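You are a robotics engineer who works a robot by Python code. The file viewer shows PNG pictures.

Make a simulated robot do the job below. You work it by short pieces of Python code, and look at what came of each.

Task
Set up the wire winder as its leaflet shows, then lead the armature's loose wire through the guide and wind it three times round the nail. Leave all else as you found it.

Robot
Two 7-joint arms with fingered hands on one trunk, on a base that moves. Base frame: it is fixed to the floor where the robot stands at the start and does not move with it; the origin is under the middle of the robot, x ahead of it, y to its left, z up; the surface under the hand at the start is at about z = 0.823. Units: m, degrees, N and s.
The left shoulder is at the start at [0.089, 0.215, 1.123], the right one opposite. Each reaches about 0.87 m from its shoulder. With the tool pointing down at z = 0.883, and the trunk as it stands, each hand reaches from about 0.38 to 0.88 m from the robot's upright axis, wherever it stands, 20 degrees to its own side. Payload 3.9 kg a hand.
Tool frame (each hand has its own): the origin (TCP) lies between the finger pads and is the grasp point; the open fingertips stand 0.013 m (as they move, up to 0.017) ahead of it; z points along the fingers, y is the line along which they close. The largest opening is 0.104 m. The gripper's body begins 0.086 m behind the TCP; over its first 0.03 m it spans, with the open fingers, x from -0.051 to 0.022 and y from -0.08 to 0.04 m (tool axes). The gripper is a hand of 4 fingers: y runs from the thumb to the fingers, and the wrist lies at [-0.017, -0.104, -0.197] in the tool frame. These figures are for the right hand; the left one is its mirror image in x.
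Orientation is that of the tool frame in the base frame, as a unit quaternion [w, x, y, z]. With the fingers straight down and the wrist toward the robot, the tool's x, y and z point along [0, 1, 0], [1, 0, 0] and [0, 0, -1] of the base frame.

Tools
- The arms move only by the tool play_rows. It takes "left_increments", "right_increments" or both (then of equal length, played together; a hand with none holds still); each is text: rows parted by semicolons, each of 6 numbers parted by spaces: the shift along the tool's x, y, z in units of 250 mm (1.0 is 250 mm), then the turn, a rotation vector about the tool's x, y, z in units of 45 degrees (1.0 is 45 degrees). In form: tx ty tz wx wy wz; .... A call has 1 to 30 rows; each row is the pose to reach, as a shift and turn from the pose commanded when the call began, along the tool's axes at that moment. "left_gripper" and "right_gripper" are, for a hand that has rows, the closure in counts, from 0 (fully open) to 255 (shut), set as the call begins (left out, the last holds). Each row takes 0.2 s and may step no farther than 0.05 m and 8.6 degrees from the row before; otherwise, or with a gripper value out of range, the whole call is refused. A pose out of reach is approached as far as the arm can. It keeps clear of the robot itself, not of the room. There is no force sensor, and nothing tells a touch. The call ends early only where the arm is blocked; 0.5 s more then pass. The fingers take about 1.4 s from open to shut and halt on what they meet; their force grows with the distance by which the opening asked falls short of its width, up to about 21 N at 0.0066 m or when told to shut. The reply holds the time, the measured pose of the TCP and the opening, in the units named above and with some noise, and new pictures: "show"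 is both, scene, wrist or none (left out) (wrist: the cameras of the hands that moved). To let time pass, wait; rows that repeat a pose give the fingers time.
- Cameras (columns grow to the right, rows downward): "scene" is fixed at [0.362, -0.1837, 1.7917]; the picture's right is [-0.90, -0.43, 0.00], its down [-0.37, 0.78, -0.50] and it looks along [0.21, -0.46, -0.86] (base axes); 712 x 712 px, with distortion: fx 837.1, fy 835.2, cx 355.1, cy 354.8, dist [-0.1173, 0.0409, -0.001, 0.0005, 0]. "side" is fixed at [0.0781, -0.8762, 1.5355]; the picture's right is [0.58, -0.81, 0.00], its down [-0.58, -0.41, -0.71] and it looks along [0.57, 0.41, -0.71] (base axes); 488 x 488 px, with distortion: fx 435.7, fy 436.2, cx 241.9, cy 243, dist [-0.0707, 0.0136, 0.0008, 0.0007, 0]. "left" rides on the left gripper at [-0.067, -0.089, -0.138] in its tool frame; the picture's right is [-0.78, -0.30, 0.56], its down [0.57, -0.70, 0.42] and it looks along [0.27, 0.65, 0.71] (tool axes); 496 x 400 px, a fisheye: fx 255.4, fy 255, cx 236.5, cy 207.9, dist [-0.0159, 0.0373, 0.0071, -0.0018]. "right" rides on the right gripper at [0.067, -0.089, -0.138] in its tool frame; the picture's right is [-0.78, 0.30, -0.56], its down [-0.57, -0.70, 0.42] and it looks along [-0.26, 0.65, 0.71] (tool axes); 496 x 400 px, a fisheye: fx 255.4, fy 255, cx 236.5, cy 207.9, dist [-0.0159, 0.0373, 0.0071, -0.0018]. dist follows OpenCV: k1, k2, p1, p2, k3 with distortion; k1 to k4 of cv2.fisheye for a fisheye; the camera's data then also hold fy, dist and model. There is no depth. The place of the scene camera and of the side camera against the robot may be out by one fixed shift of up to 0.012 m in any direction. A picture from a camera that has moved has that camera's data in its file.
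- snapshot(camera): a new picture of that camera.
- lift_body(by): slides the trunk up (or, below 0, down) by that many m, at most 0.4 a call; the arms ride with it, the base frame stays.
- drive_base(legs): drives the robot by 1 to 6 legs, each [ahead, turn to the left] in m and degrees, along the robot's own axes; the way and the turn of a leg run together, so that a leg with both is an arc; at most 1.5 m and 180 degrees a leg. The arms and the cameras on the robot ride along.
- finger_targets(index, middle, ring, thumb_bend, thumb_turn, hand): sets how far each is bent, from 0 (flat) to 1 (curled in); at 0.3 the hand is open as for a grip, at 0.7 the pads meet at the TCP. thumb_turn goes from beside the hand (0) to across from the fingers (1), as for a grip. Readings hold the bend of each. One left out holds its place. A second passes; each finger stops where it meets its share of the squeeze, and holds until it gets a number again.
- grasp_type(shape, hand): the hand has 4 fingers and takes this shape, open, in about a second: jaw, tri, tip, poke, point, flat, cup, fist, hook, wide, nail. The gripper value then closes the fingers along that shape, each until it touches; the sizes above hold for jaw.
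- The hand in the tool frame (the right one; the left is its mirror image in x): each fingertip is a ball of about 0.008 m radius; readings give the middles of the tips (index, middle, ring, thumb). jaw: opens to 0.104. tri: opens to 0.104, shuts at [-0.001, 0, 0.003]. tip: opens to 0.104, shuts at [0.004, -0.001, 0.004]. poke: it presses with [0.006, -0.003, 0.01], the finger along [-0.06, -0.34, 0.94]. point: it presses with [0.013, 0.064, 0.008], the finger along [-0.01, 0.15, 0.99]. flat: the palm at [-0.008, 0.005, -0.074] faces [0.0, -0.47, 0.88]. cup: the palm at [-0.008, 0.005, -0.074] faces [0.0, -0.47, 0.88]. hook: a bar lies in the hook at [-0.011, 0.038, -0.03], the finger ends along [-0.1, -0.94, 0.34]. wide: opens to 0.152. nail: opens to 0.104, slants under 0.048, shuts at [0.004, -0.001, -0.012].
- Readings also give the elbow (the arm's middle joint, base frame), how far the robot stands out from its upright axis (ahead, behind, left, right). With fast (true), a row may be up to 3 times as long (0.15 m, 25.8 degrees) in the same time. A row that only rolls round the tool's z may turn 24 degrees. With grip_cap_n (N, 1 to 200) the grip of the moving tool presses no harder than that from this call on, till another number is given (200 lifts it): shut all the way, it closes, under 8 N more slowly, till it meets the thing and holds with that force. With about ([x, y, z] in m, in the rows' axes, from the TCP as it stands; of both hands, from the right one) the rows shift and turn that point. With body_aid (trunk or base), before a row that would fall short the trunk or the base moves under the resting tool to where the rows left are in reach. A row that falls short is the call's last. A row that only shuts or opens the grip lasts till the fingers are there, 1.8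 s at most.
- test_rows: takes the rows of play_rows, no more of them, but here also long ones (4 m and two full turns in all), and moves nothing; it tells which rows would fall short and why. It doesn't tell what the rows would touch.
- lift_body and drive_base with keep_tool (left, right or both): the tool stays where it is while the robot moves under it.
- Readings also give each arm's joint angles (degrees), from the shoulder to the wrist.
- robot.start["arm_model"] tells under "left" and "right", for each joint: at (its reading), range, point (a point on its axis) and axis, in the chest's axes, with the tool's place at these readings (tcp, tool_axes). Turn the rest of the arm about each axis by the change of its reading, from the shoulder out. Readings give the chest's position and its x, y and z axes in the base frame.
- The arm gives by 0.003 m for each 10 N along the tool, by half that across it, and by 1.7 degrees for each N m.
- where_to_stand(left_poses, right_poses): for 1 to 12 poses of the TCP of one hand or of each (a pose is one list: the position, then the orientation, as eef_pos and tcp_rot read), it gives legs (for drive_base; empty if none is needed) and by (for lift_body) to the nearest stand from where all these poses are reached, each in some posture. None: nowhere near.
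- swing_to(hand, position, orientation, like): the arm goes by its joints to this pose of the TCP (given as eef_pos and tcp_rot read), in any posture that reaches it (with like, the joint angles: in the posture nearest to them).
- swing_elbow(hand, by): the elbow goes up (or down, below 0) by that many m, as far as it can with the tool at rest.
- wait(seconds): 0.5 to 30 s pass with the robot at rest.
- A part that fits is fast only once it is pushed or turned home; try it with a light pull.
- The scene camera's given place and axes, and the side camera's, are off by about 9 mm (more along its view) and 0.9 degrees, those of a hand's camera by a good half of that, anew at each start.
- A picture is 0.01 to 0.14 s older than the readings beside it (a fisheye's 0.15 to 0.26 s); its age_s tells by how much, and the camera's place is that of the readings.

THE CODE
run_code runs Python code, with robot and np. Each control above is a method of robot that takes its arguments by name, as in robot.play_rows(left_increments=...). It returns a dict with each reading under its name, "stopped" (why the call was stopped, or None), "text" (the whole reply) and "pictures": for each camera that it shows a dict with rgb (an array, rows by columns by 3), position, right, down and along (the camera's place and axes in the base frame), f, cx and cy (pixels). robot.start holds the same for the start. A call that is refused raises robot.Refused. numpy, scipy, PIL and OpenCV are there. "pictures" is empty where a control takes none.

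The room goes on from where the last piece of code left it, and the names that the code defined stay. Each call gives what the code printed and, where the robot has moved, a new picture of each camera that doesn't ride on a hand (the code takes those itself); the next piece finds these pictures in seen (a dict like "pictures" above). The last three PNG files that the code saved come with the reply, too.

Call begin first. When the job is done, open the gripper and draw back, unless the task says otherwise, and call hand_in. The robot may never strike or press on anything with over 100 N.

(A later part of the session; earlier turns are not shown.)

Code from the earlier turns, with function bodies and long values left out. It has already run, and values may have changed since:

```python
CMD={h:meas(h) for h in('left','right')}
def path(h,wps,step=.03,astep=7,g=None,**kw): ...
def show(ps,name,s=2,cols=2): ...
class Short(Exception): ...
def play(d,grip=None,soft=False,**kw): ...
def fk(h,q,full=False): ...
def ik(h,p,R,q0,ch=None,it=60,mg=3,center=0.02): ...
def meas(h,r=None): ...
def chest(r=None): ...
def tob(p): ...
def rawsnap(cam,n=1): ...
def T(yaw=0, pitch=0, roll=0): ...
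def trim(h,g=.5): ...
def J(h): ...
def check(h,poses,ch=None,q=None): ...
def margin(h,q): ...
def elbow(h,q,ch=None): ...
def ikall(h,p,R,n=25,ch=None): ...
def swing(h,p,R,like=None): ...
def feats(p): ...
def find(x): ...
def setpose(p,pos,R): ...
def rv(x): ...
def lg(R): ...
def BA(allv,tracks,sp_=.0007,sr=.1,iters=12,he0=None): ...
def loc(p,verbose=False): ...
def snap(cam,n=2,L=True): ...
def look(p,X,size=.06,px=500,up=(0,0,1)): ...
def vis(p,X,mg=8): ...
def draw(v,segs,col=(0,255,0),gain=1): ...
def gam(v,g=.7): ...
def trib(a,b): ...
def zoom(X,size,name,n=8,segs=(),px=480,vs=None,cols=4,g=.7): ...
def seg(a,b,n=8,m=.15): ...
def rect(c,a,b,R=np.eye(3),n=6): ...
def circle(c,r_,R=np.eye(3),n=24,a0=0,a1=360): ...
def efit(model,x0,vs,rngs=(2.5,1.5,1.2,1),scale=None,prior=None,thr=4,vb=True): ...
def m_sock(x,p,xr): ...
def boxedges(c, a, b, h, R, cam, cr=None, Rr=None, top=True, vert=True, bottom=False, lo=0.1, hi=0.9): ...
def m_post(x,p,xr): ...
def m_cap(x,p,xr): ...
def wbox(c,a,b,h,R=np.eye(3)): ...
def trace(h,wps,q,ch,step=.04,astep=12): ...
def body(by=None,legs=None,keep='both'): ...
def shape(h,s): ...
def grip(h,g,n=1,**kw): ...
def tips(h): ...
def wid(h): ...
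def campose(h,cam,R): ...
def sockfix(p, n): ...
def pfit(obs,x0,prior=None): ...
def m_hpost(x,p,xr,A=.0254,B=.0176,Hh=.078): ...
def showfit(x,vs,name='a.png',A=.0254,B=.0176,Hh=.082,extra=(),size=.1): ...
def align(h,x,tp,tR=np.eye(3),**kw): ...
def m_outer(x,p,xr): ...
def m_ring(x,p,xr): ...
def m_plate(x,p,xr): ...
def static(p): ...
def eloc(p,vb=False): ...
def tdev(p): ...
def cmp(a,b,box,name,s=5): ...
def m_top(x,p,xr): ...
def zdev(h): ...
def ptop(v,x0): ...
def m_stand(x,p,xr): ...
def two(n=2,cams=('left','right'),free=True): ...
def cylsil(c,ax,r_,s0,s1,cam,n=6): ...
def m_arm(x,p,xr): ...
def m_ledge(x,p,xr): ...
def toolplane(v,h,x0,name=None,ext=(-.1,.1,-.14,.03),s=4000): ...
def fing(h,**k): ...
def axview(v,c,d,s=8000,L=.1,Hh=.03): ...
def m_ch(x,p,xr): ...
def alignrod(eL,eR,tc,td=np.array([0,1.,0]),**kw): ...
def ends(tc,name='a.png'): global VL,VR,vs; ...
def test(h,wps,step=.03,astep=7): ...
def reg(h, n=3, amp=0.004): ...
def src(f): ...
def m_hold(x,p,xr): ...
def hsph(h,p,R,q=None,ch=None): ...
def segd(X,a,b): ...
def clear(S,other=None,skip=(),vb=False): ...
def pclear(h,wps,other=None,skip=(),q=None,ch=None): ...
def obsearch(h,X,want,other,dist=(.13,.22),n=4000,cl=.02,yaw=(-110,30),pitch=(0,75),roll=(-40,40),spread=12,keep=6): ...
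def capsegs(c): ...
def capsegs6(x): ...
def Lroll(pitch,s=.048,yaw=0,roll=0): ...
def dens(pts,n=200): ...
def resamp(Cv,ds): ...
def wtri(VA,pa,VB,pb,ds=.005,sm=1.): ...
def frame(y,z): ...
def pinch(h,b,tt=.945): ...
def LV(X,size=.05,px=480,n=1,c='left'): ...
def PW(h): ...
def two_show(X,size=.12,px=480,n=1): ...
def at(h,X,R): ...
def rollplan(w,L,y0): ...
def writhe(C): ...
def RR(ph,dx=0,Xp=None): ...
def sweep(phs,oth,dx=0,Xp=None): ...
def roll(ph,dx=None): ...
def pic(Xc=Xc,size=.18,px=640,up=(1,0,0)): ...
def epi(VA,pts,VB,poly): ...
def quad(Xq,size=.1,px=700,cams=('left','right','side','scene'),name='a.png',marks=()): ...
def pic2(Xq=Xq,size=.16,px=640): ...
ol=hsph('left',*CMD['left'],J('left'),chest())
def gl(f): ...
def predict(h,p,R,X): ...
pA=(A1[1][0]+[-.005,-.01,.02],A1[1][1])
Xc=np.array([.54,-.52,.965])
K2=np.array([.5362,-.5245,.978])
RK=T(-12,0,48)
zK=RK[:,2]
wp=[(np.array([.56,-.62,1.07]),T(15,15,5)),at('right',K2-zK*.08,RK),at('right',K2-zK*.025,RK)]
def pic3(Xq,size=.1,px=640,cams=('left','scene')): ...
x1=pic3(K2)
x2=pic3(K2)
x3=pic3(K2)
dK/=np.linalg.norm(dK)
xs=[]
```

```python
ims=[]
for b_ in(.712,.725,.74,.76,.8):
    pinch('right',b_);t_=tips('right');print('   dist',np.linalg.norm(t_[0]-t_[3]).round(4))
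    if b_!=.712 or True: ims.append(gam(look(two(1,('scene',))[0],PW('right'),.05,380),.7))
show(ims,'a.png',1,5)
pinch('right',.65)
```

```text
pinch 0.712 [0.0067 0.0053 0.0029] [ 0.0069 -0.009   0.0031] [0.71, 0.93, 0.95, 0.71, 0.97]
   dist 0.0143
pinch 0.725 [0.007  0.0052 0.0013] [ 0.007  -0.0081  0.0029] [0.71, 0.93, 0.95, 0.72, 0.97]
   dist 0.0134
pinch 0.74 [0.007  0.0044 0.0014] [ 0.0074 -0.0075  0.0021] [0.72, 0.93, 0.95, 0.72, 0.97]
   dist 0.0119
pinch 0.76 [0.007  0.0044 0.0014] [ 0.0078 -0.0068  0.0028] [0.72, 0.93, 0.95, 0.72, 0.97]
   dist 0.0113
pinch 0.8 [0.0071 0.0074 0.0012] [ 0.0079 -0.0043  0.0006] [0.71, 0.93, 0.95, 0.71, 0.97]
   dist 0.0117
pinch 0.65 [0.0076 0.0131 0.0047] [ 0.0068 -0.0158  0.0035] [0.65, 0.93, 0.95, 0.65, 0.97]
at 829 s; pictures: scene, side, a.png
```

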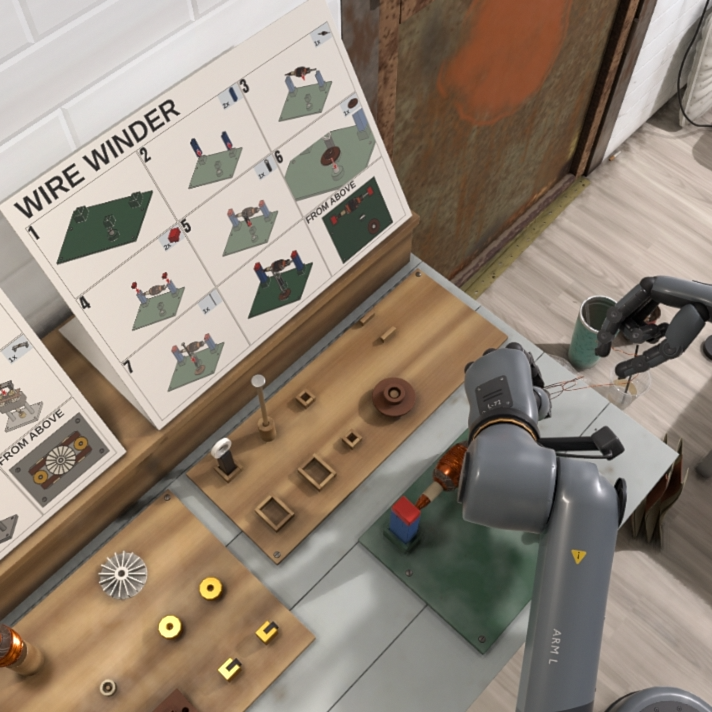

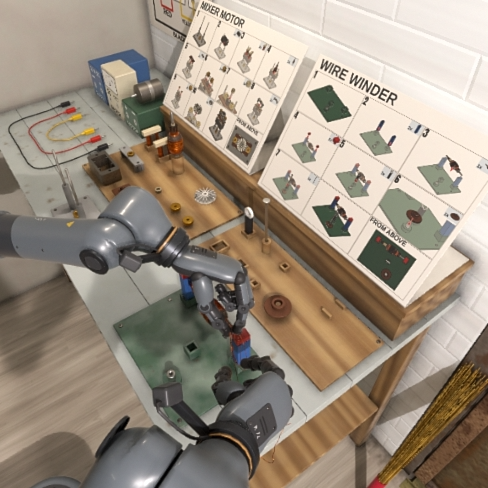

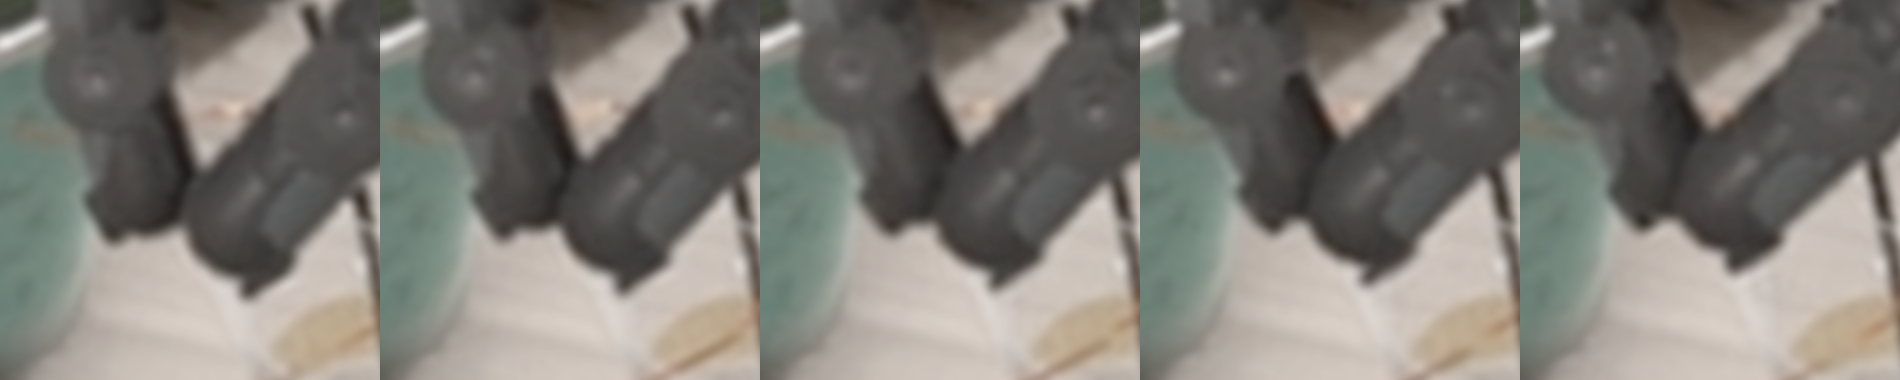

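```python
pinch('left',.73);pinch('left',.745)
wp=[(np.array([.56,-.62,1.07]),T(15,15,5)),pA]
print(pclear('right',wp,ol));path('right',wp)
vl,vr,vsc=two(3,('left','right','scene'))
V1=gam(look(vr,Xc,.12,1000),.7);V2=gam(look(vl,Xc,.12,1000),.7)
show([V1,V2],'a.png',1,2)
```

```text
pinch 0.73 [-0.0072  0.0046  0.0015] [-0.0075 -0.0067  0.0033] [0.72, 0.93, 0.95, 0.71, 0.97]
pinch 0.745 [-0.007   0.0044  0.0005] [-0.0072 -0.0059  0.0014] [0.72, 0.93, 0.95, 0.72, 0.97]
(np.float64(-0.016), 'coil', 'margin', 15, 'err', np.float64(0.0), array([ 11.,  49., -32., 121., -22., -44.,  29.]))
at 836 s; pictures: scene, side, a.png
```

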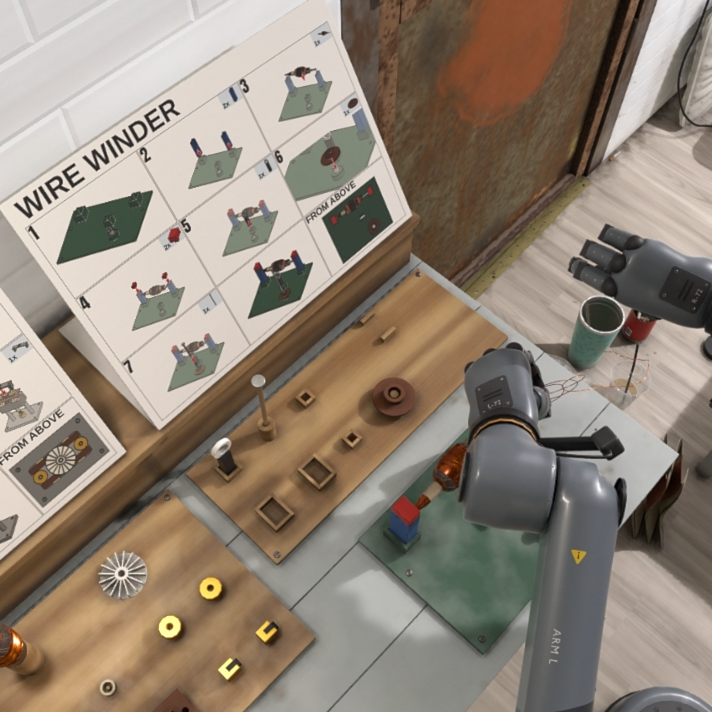

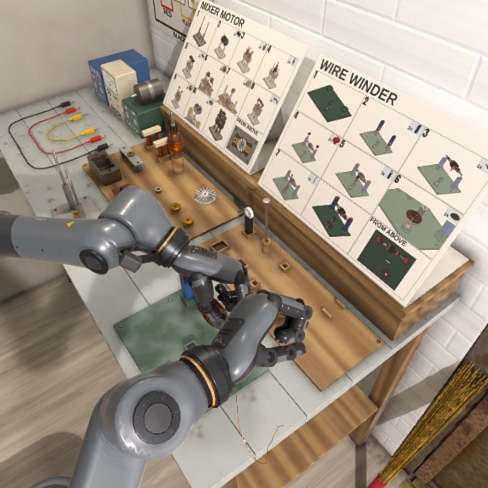

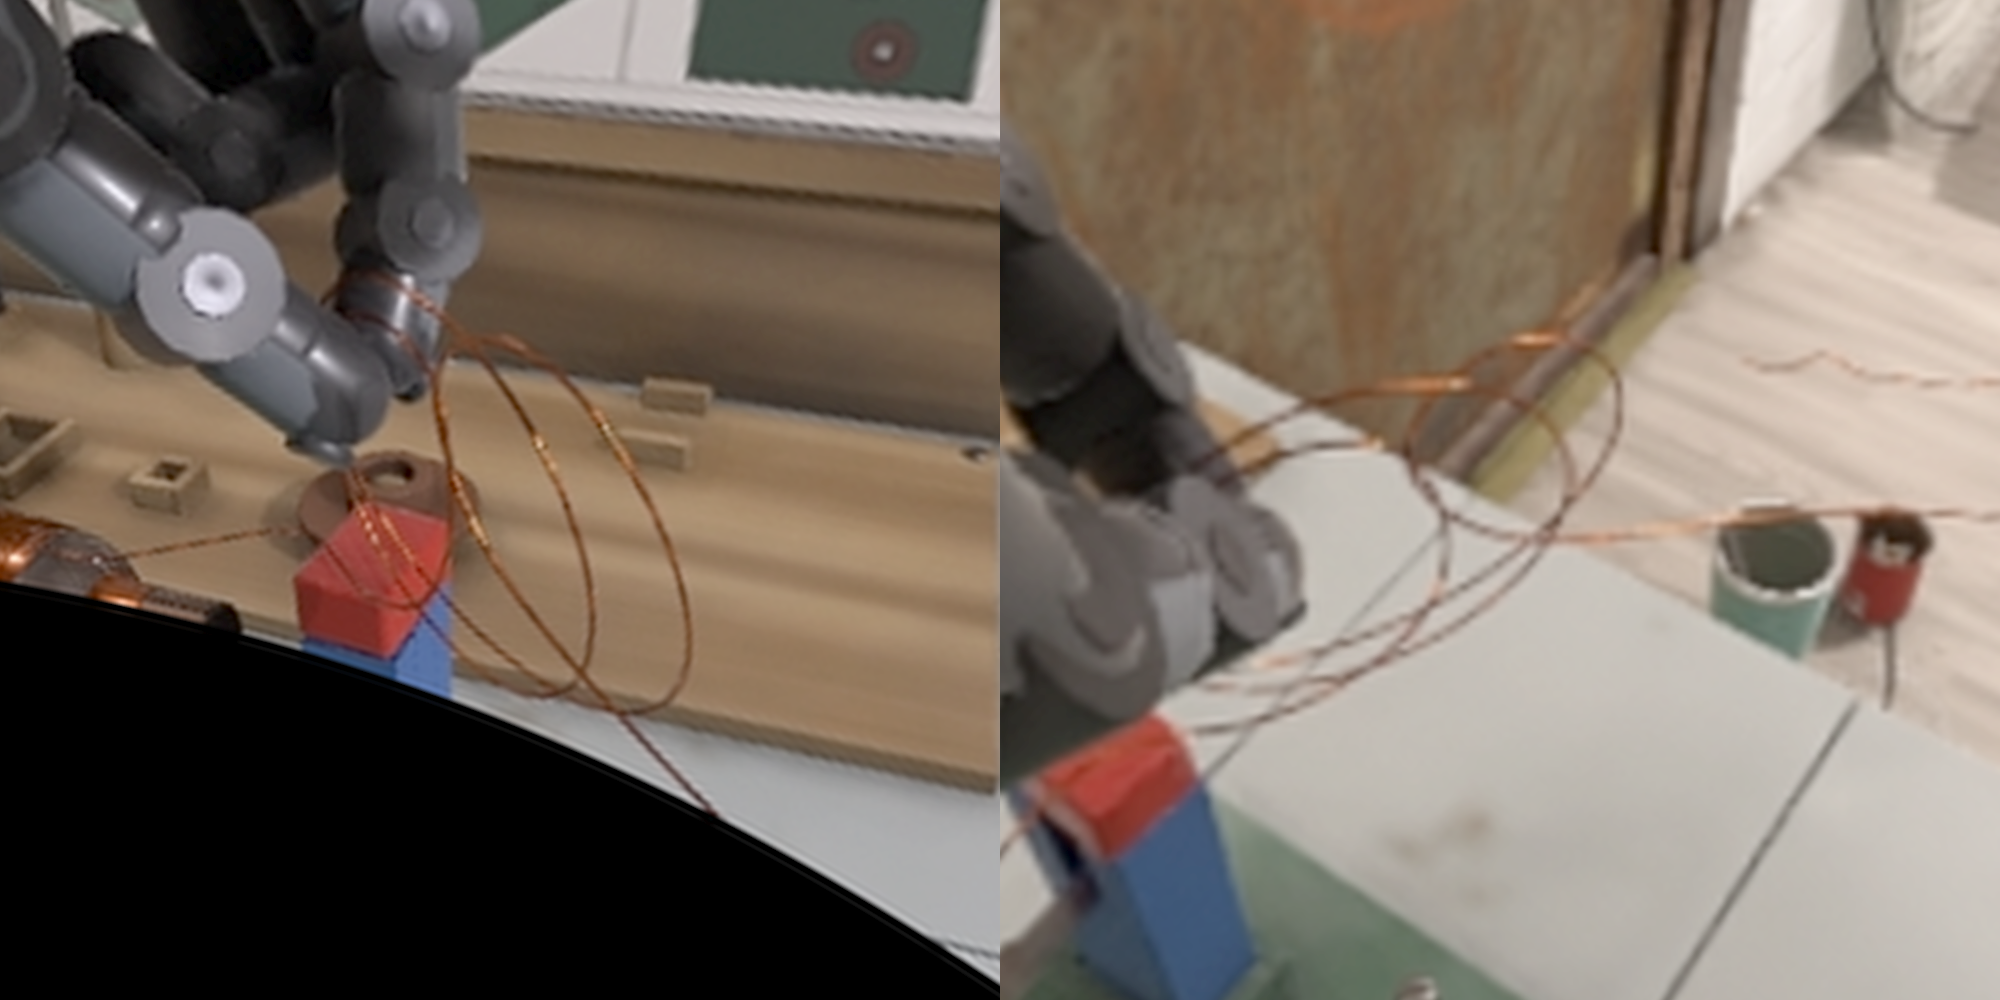

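```python
polyB=[(440,395),(480,358),(520,342),(560,338),(595,352),(617,385),(617,430),(598,470),(565,515),(530,560),(480,607),(420,645),(350,678),(290,690),(210,686)]
polyA=[(220,450),(280,415),(350,392),(420,383),(480,387),(525,405),(558,435),(573,475),(560,512),(520,552),(460,595),(380,628),(300,655)]
print('B');rB=epi(V1,[(500,340),(540,362),(580,395),(610,435),(645,490),(675,555),(689,620),(685,675)],V2,polyB)
print('A');rA=epi(V1,[(470,345),(505,385),(540,440),(570,505),(588,570),(592,630)],V2,polyA)
```

```text
B
(500, 340) [((453, 379), [0.5451, -0.5183, 0.9835]), ((597, 354), [0.5298, -0.5234, 0.9913])]
(540, 362) [((462, 370), [0.5471, -0.5227, 0.9804]), ((590, 349), [0.5327, -0.5269, 0.988])]
(580, 395) [((459, 373), [0.5506, -0.5268, 0.9749]), ((593, 350), [0.5347, -0.5308, 0.9838])]
(610, 435) [((444, 389), [0.5553, -0.5297, 0.9673]), ((604, 361), [0.535, -0.5342, 0.9793])]
(645, 490) [((615, 380), [0.5356, -0.5384, 0.9728])]
(675, 555) [((620, 410), [0.5366, -0.5421, 0.9641])]
(689, 620) [((609, 450), [0.5388, -0.5442, 0.9535])]
(685, 675) [((577, 499), [0.5431, -0.5438, 0.9413])]
A
(470, 345) [((234, 440), [0.5691, -0.5061, 0.9698]), ((500, 393), [0.538, -0.5172, 0.986])]
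(505, 385) [((517, 401), [0.5384, -0.5212, 0.9815])]
(540, 440) [((542, 418), [0.5378, -0.5256, 0.9755])]
(570, 505) [((564, 445), [0.537, -0.5295, 0.968])]
(588, 570) [((573, 481), [0.5371, -0.532, 0.9593])]
(592, 630) [((545, 530), [0.5409, -0.5319, 0.9473])]
at 836 s; pictures: none, as the robot has not moved
```

```python
K2=np.array([.5365,-.5312,.9742]);RK=T(-12,0,52);zK=RK[:,2]
wp=[(np.array([.56,-.62,1.07]),T(15,15,5)),at('right',K2-zK*.08,RK),at('right',K2-zK*.025,RK)]
path('right',wp);path('right',[at('right',K2,RK)],step=.008)
x1=pic3(K2);pinch('right',.69);pinch('right',.714);x2=pic3(K2)
path('right',[at('right',K2-zK*.001,RK)]);pinch('right',.73);pinch('right',.745)
path('right',[at('right',K2+dK*.012,RK)],step=.004);x3=pic3(K2)
show([x1[0],x2[0],x3[0],x1[1],x2[1],x3[1]],'a.png',1,3)
```

```text
pinch 0.69 [0.0082 0.0095 0.0036] [ 0.0068 -0.0114  0.0025] [0.69, 0.93, 0.95, 0.68, 0.97]
pinch 0.714 [0.0069 0.0057 0.0036] [ 0.0074 -0.0092  0.0026] [0.71, 0.93, 0.95, 0.7, 0.97]
pinch 0.73 [0.0069 0.0038 0.0017] [ 0.0083 -0.0076  0.002 ] [0.72, 0.93, 0.95, 0.71, 0.97]
pinch 0.745 [0.0079 0.0048 0.0003] [ 0.0069 -0.0062  0.0026] [0.72, 0.93, 0.95, 0.72, 0.97]
at 849 s; pictures: scene, side, a.png
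```

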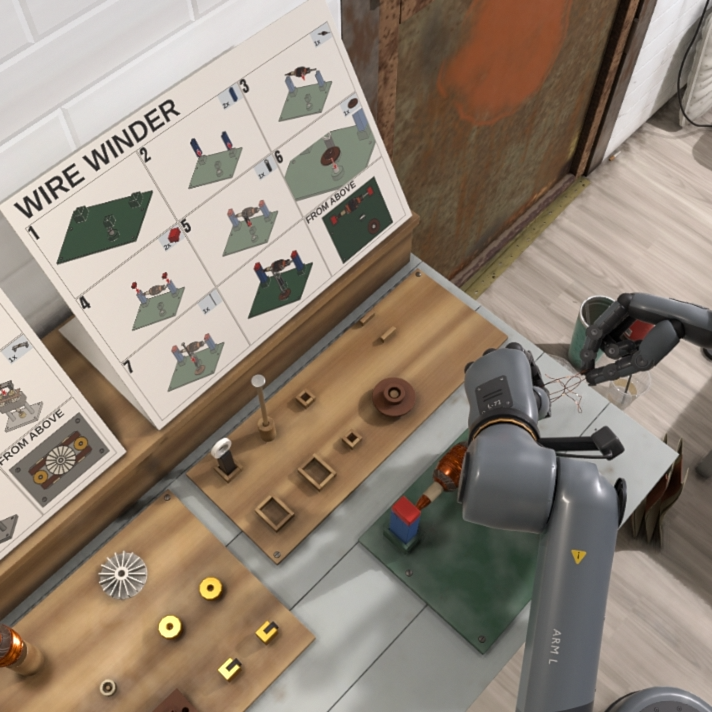

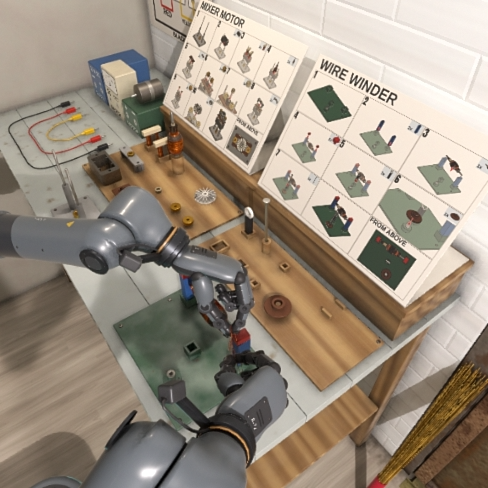

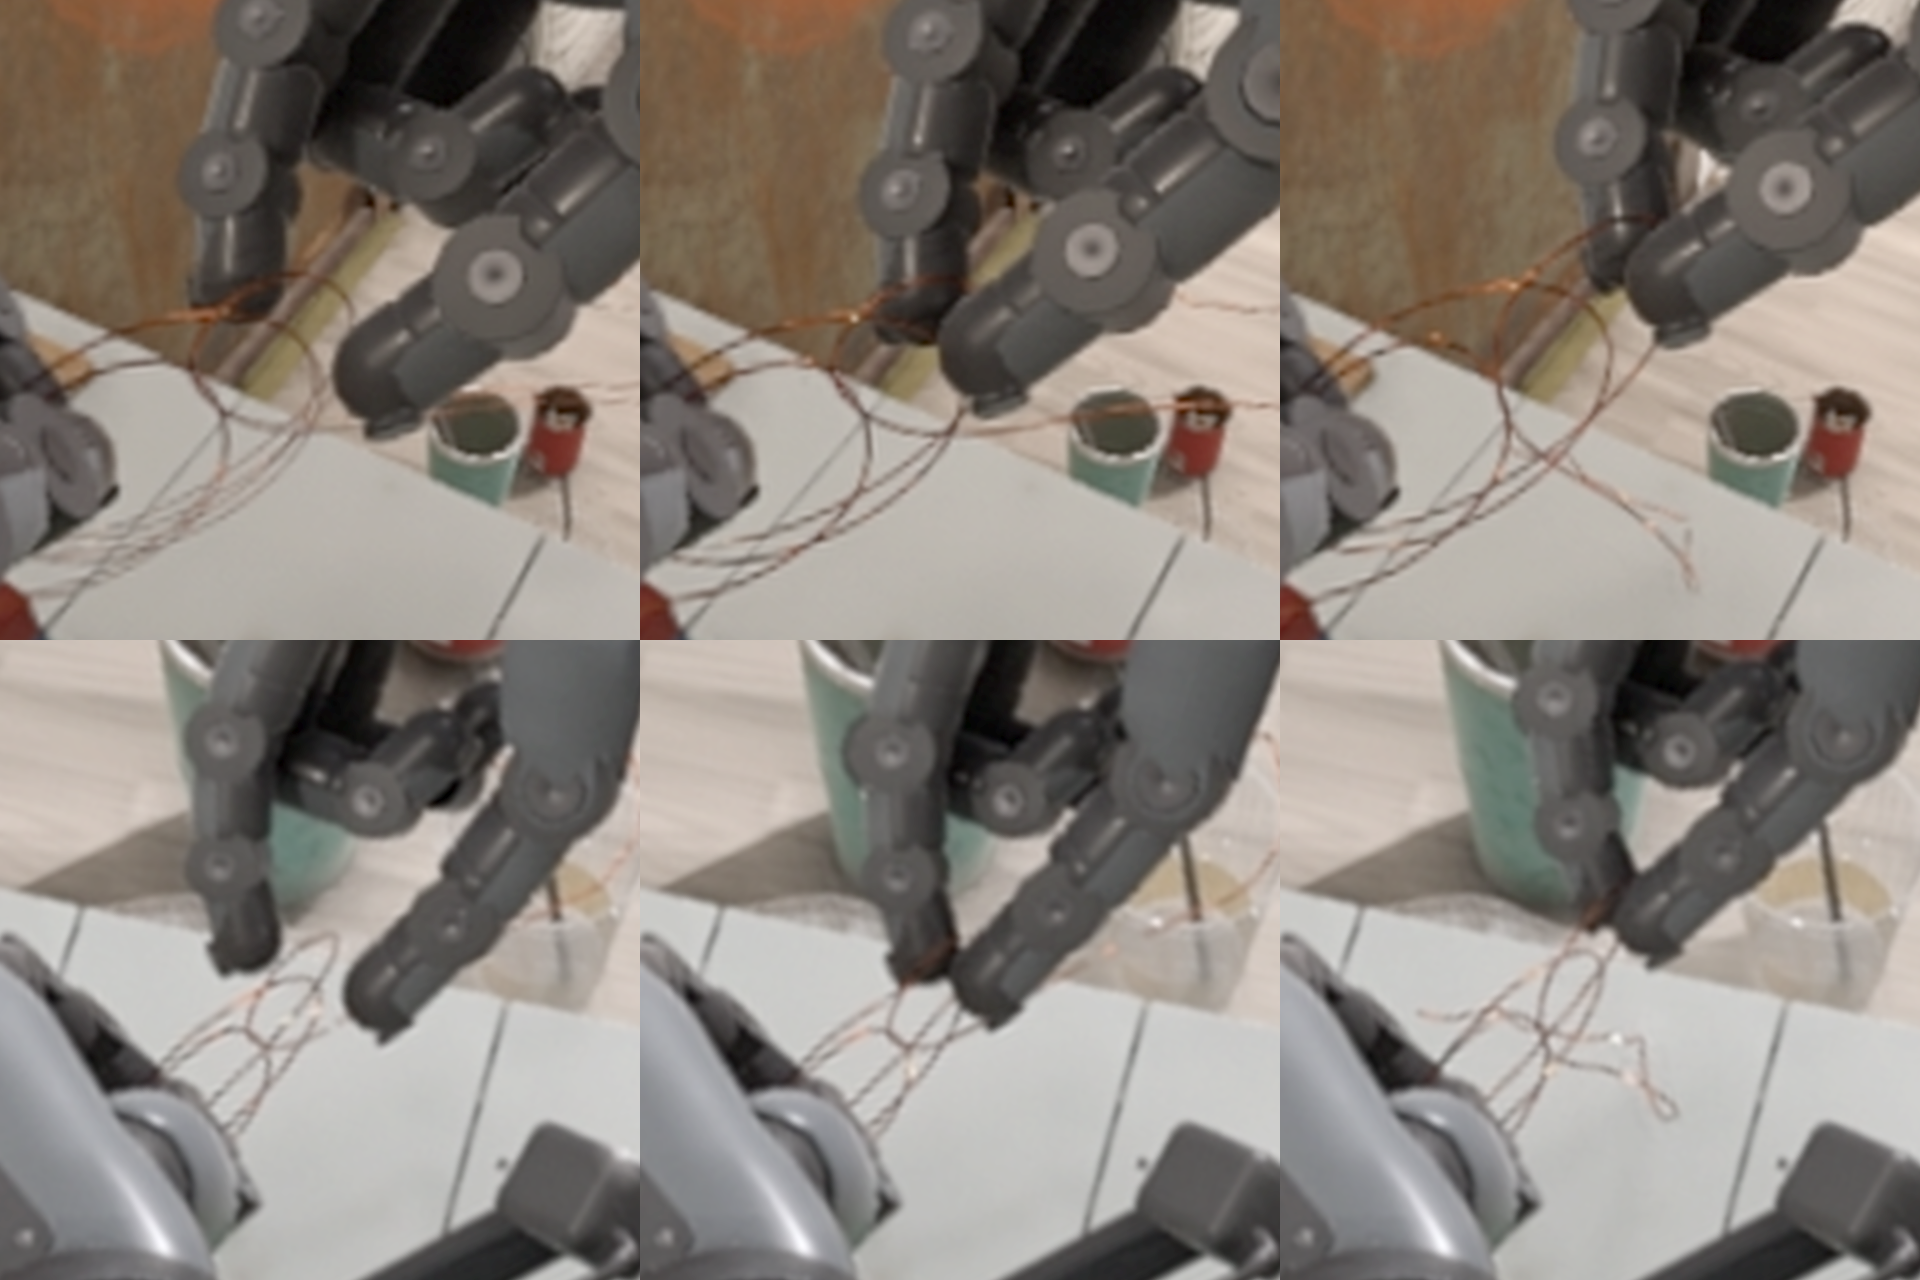

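```python
Kp=K2+dK*.012
def drag(ds,d,size=.22,Xv=None,cams=('left','scene'),R=None):
    global Kp
    d=np.array(d,float);d/=np.linalg.norm(d);xs=[]
    for s_ in ds:
        Kp=Kp+d*s_;path('right',[at('right',Kp,CMD['right'][1] if R is None else R)],step=.004)
        xs.append(pic3((Kp+PW('left'))/2+[0,-.01,-.025] if Xv is None else Xv,size,cams=cams))
    show([x[0] for x in xs]+[x[1] for x in xs],'a.png',1,len(ds));print(Kp,J('right'))
drag((.012,.012,.012),(-.3,-.75,.58))
```

```text
[ 0.522  -0.5686  1.0003] [-2.7, 15.7, 0.8, 127.3, 42.1, -66.7, 42.9]
at 852 s; pictures: scene, side, a.png
```

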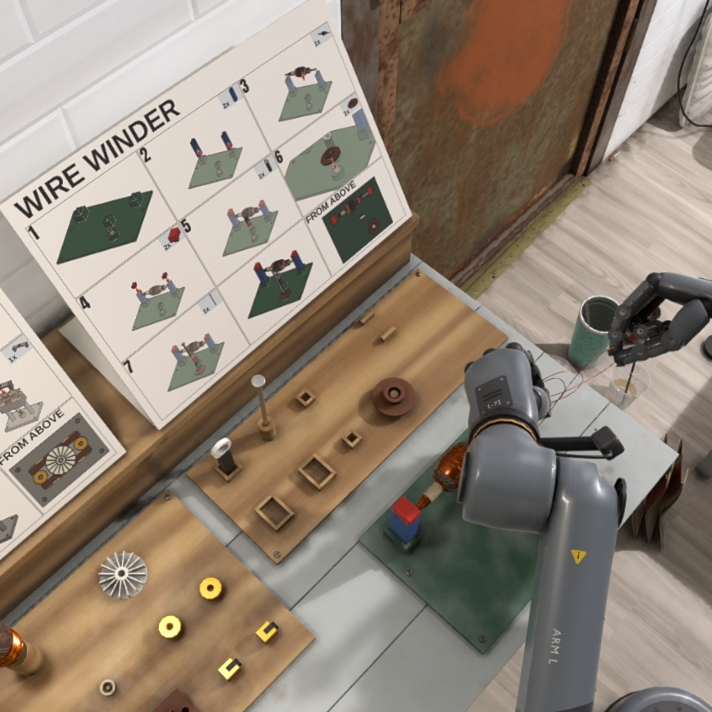

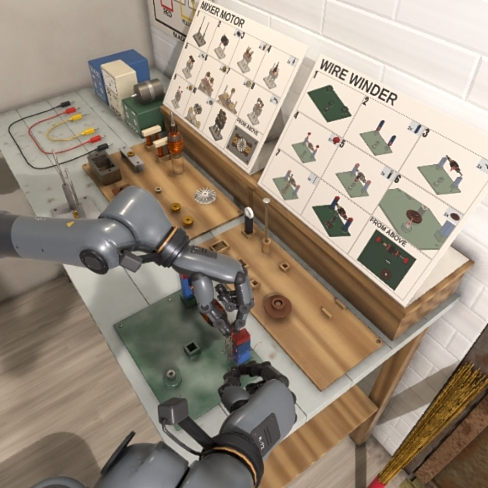

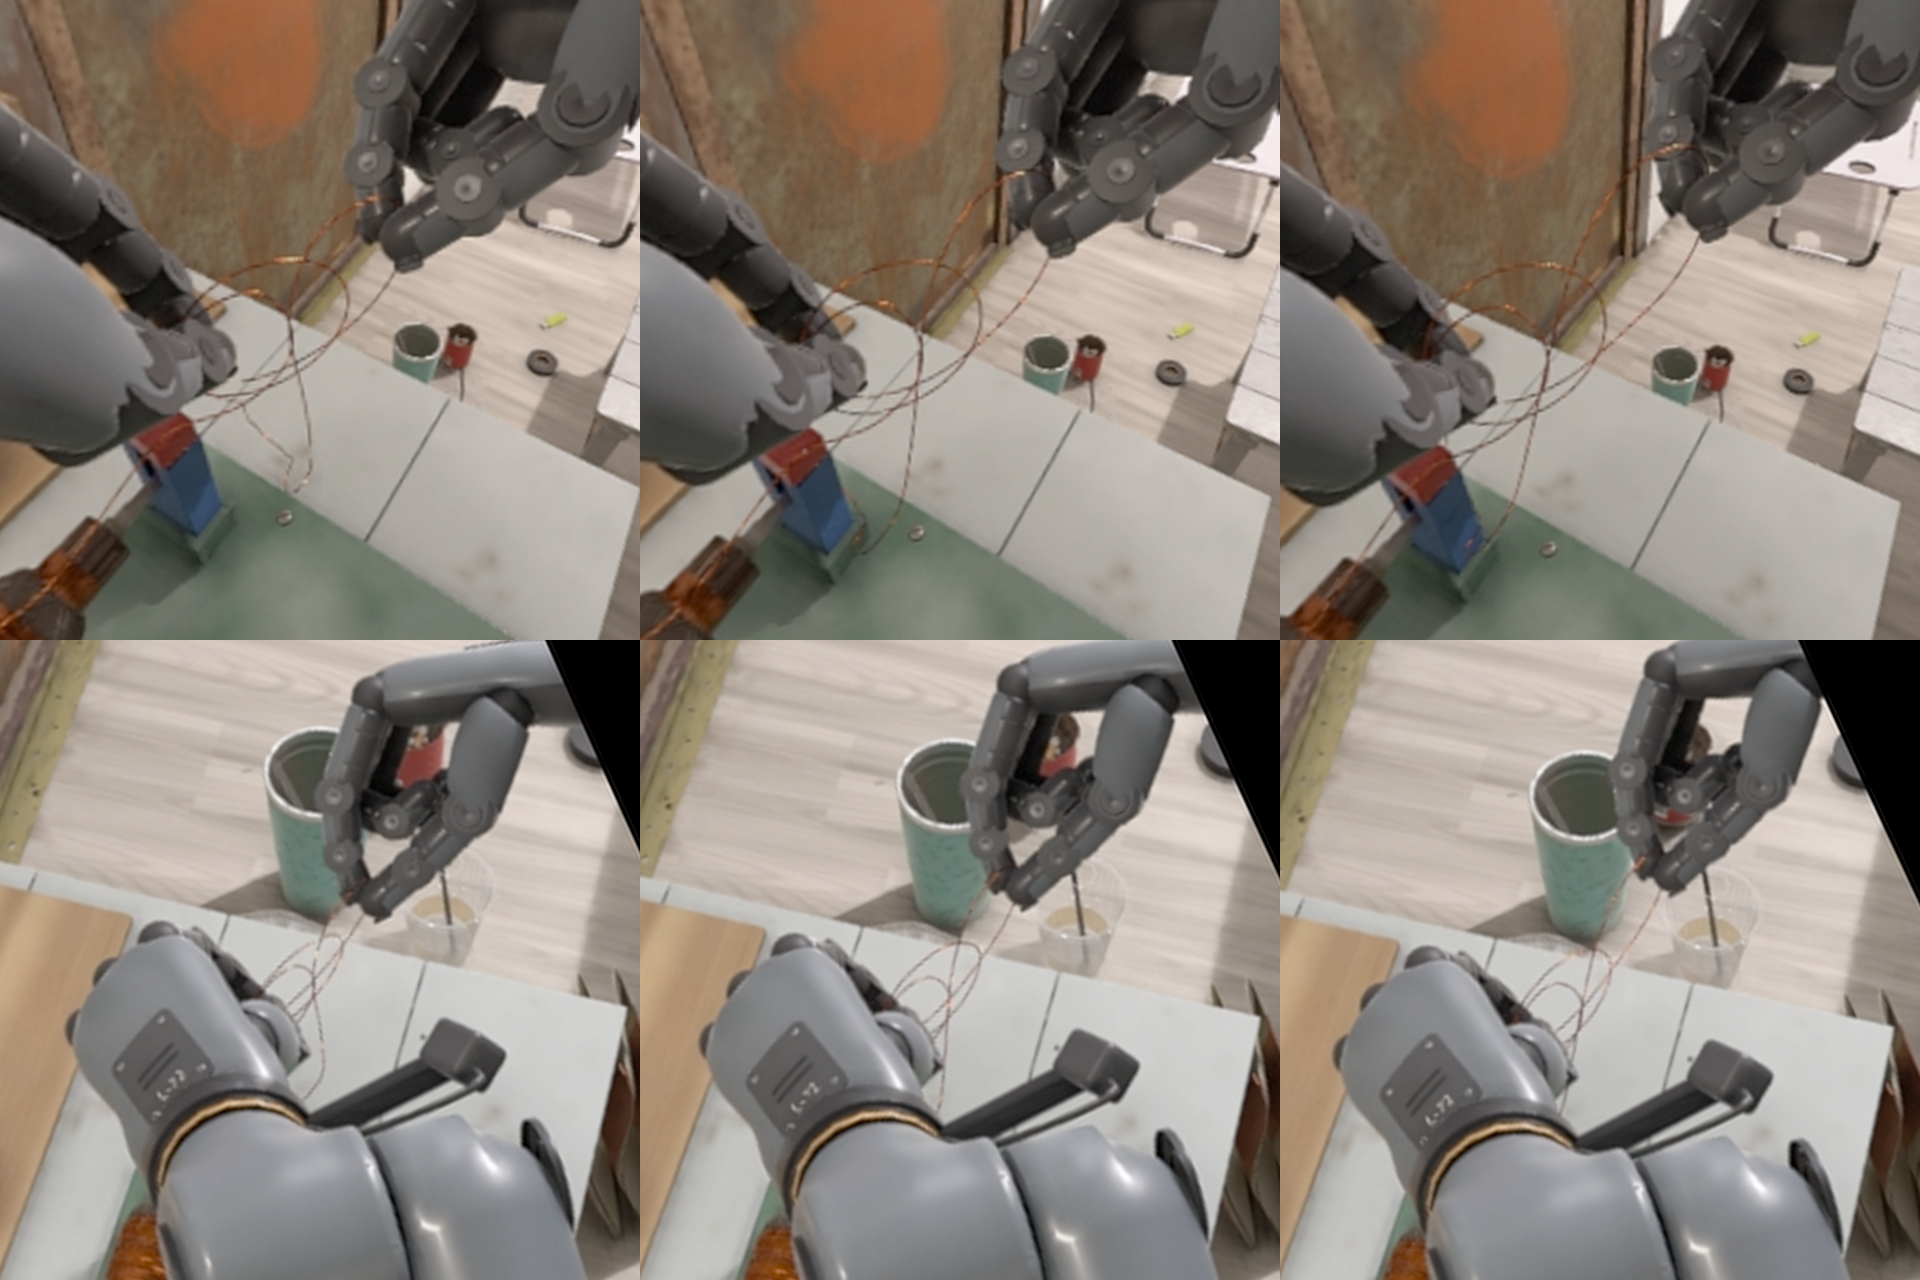

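```python
x0=pic3(np.array([.56,-.52,.92]),.24,px=900,cams=('right','side'));show(x0,'b.png',1,2)
drag((.012,.012,.012),(-.5,-.75,.4),cams=('left','right'),size=.25)
```

```text
[ 0.5038 -0.596   1.0149] [-5.0, 17.8, 5.8, 130.9, 47.3, -69.4, 42.1]
at 855 s; pictures: scene, side, b.png, a.png
```

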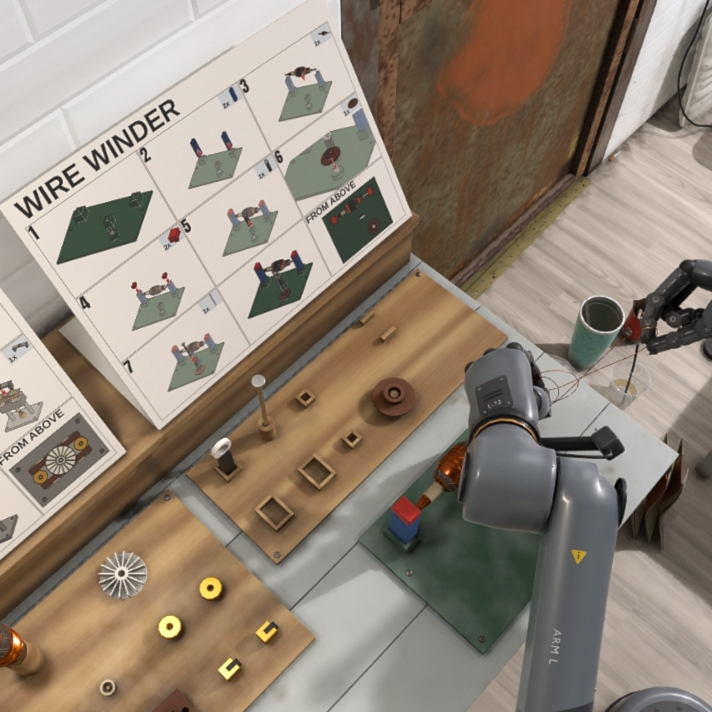

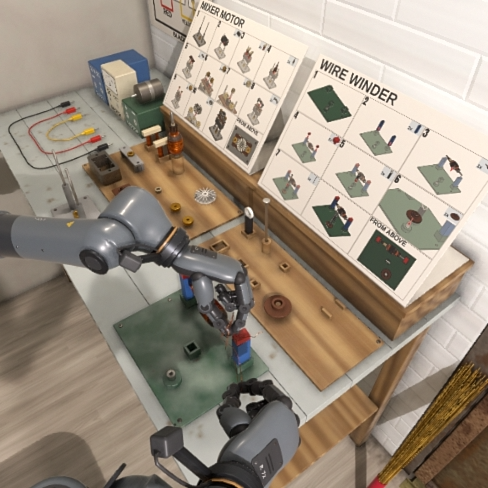

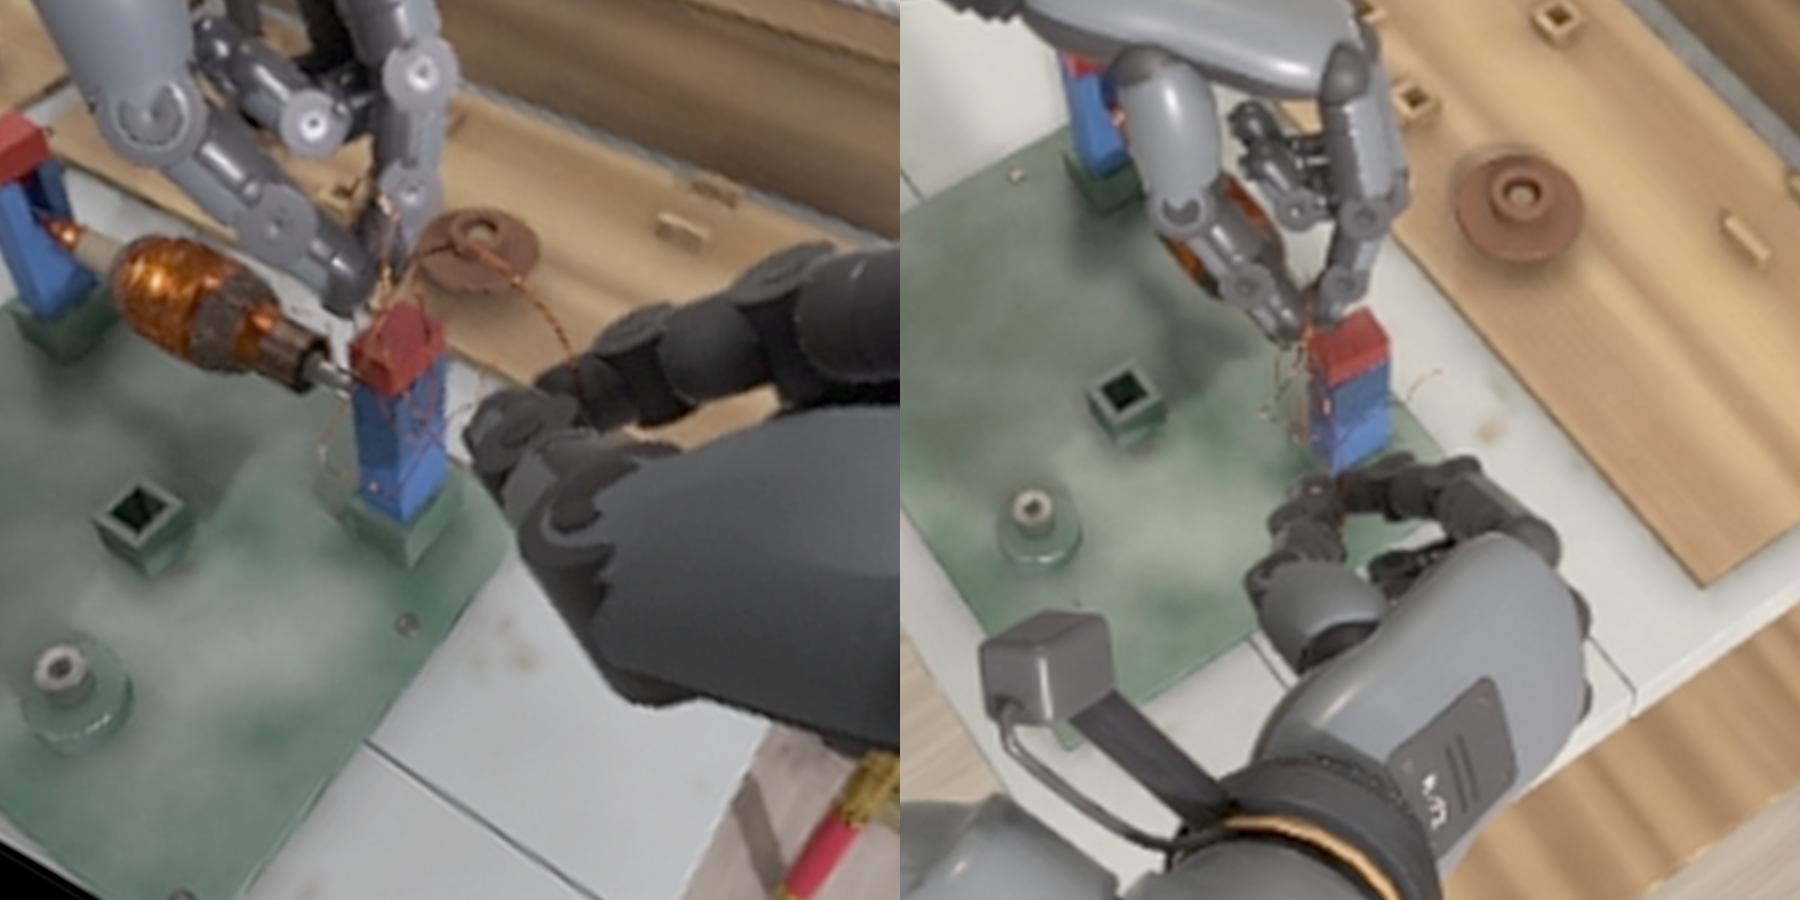

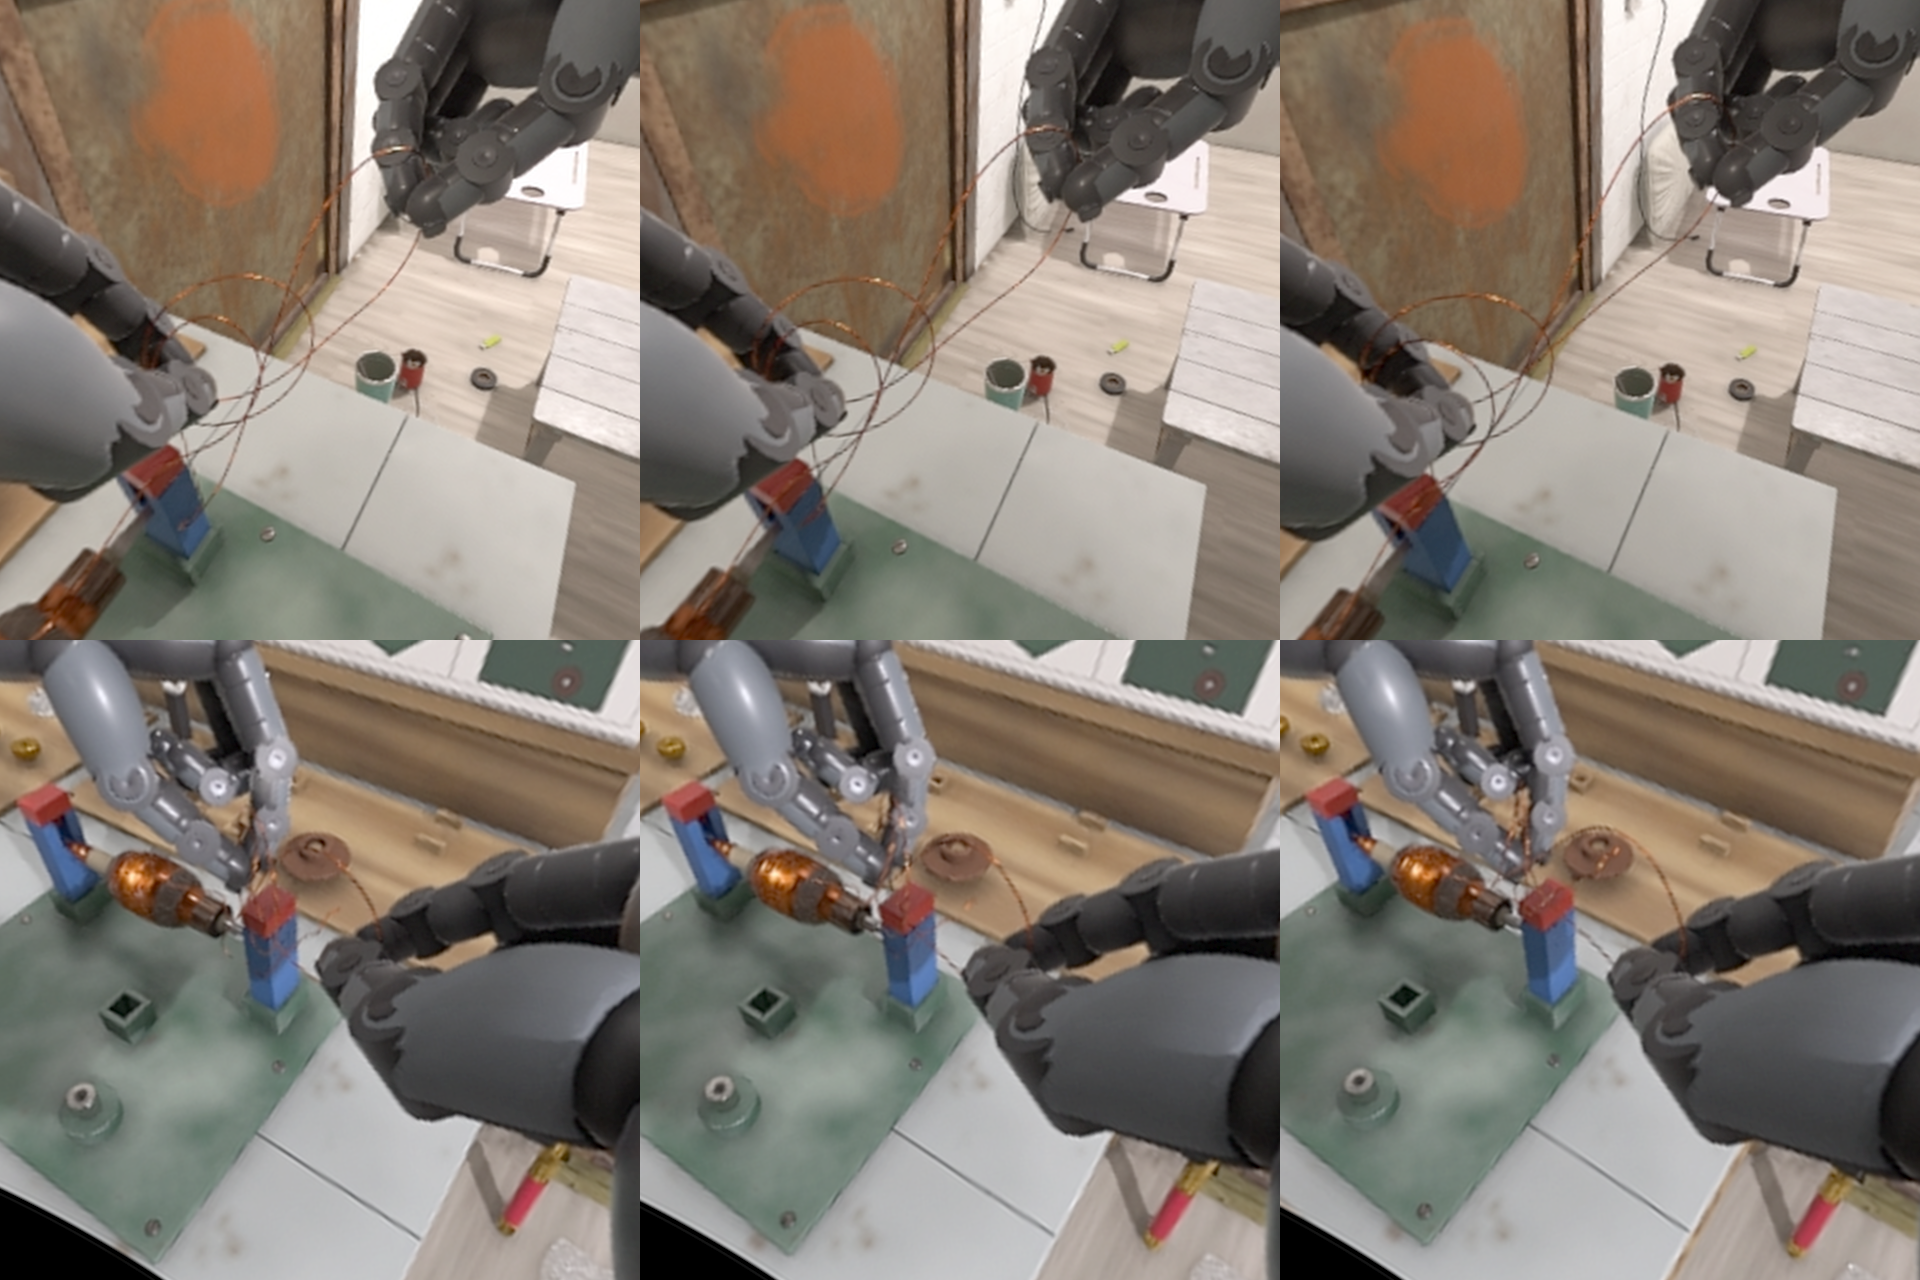

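```python
Q=quad(np.array([.56,-.515,.95]),size=.15,px=900)
```

```text
at 855 s; pictures: a.png
```

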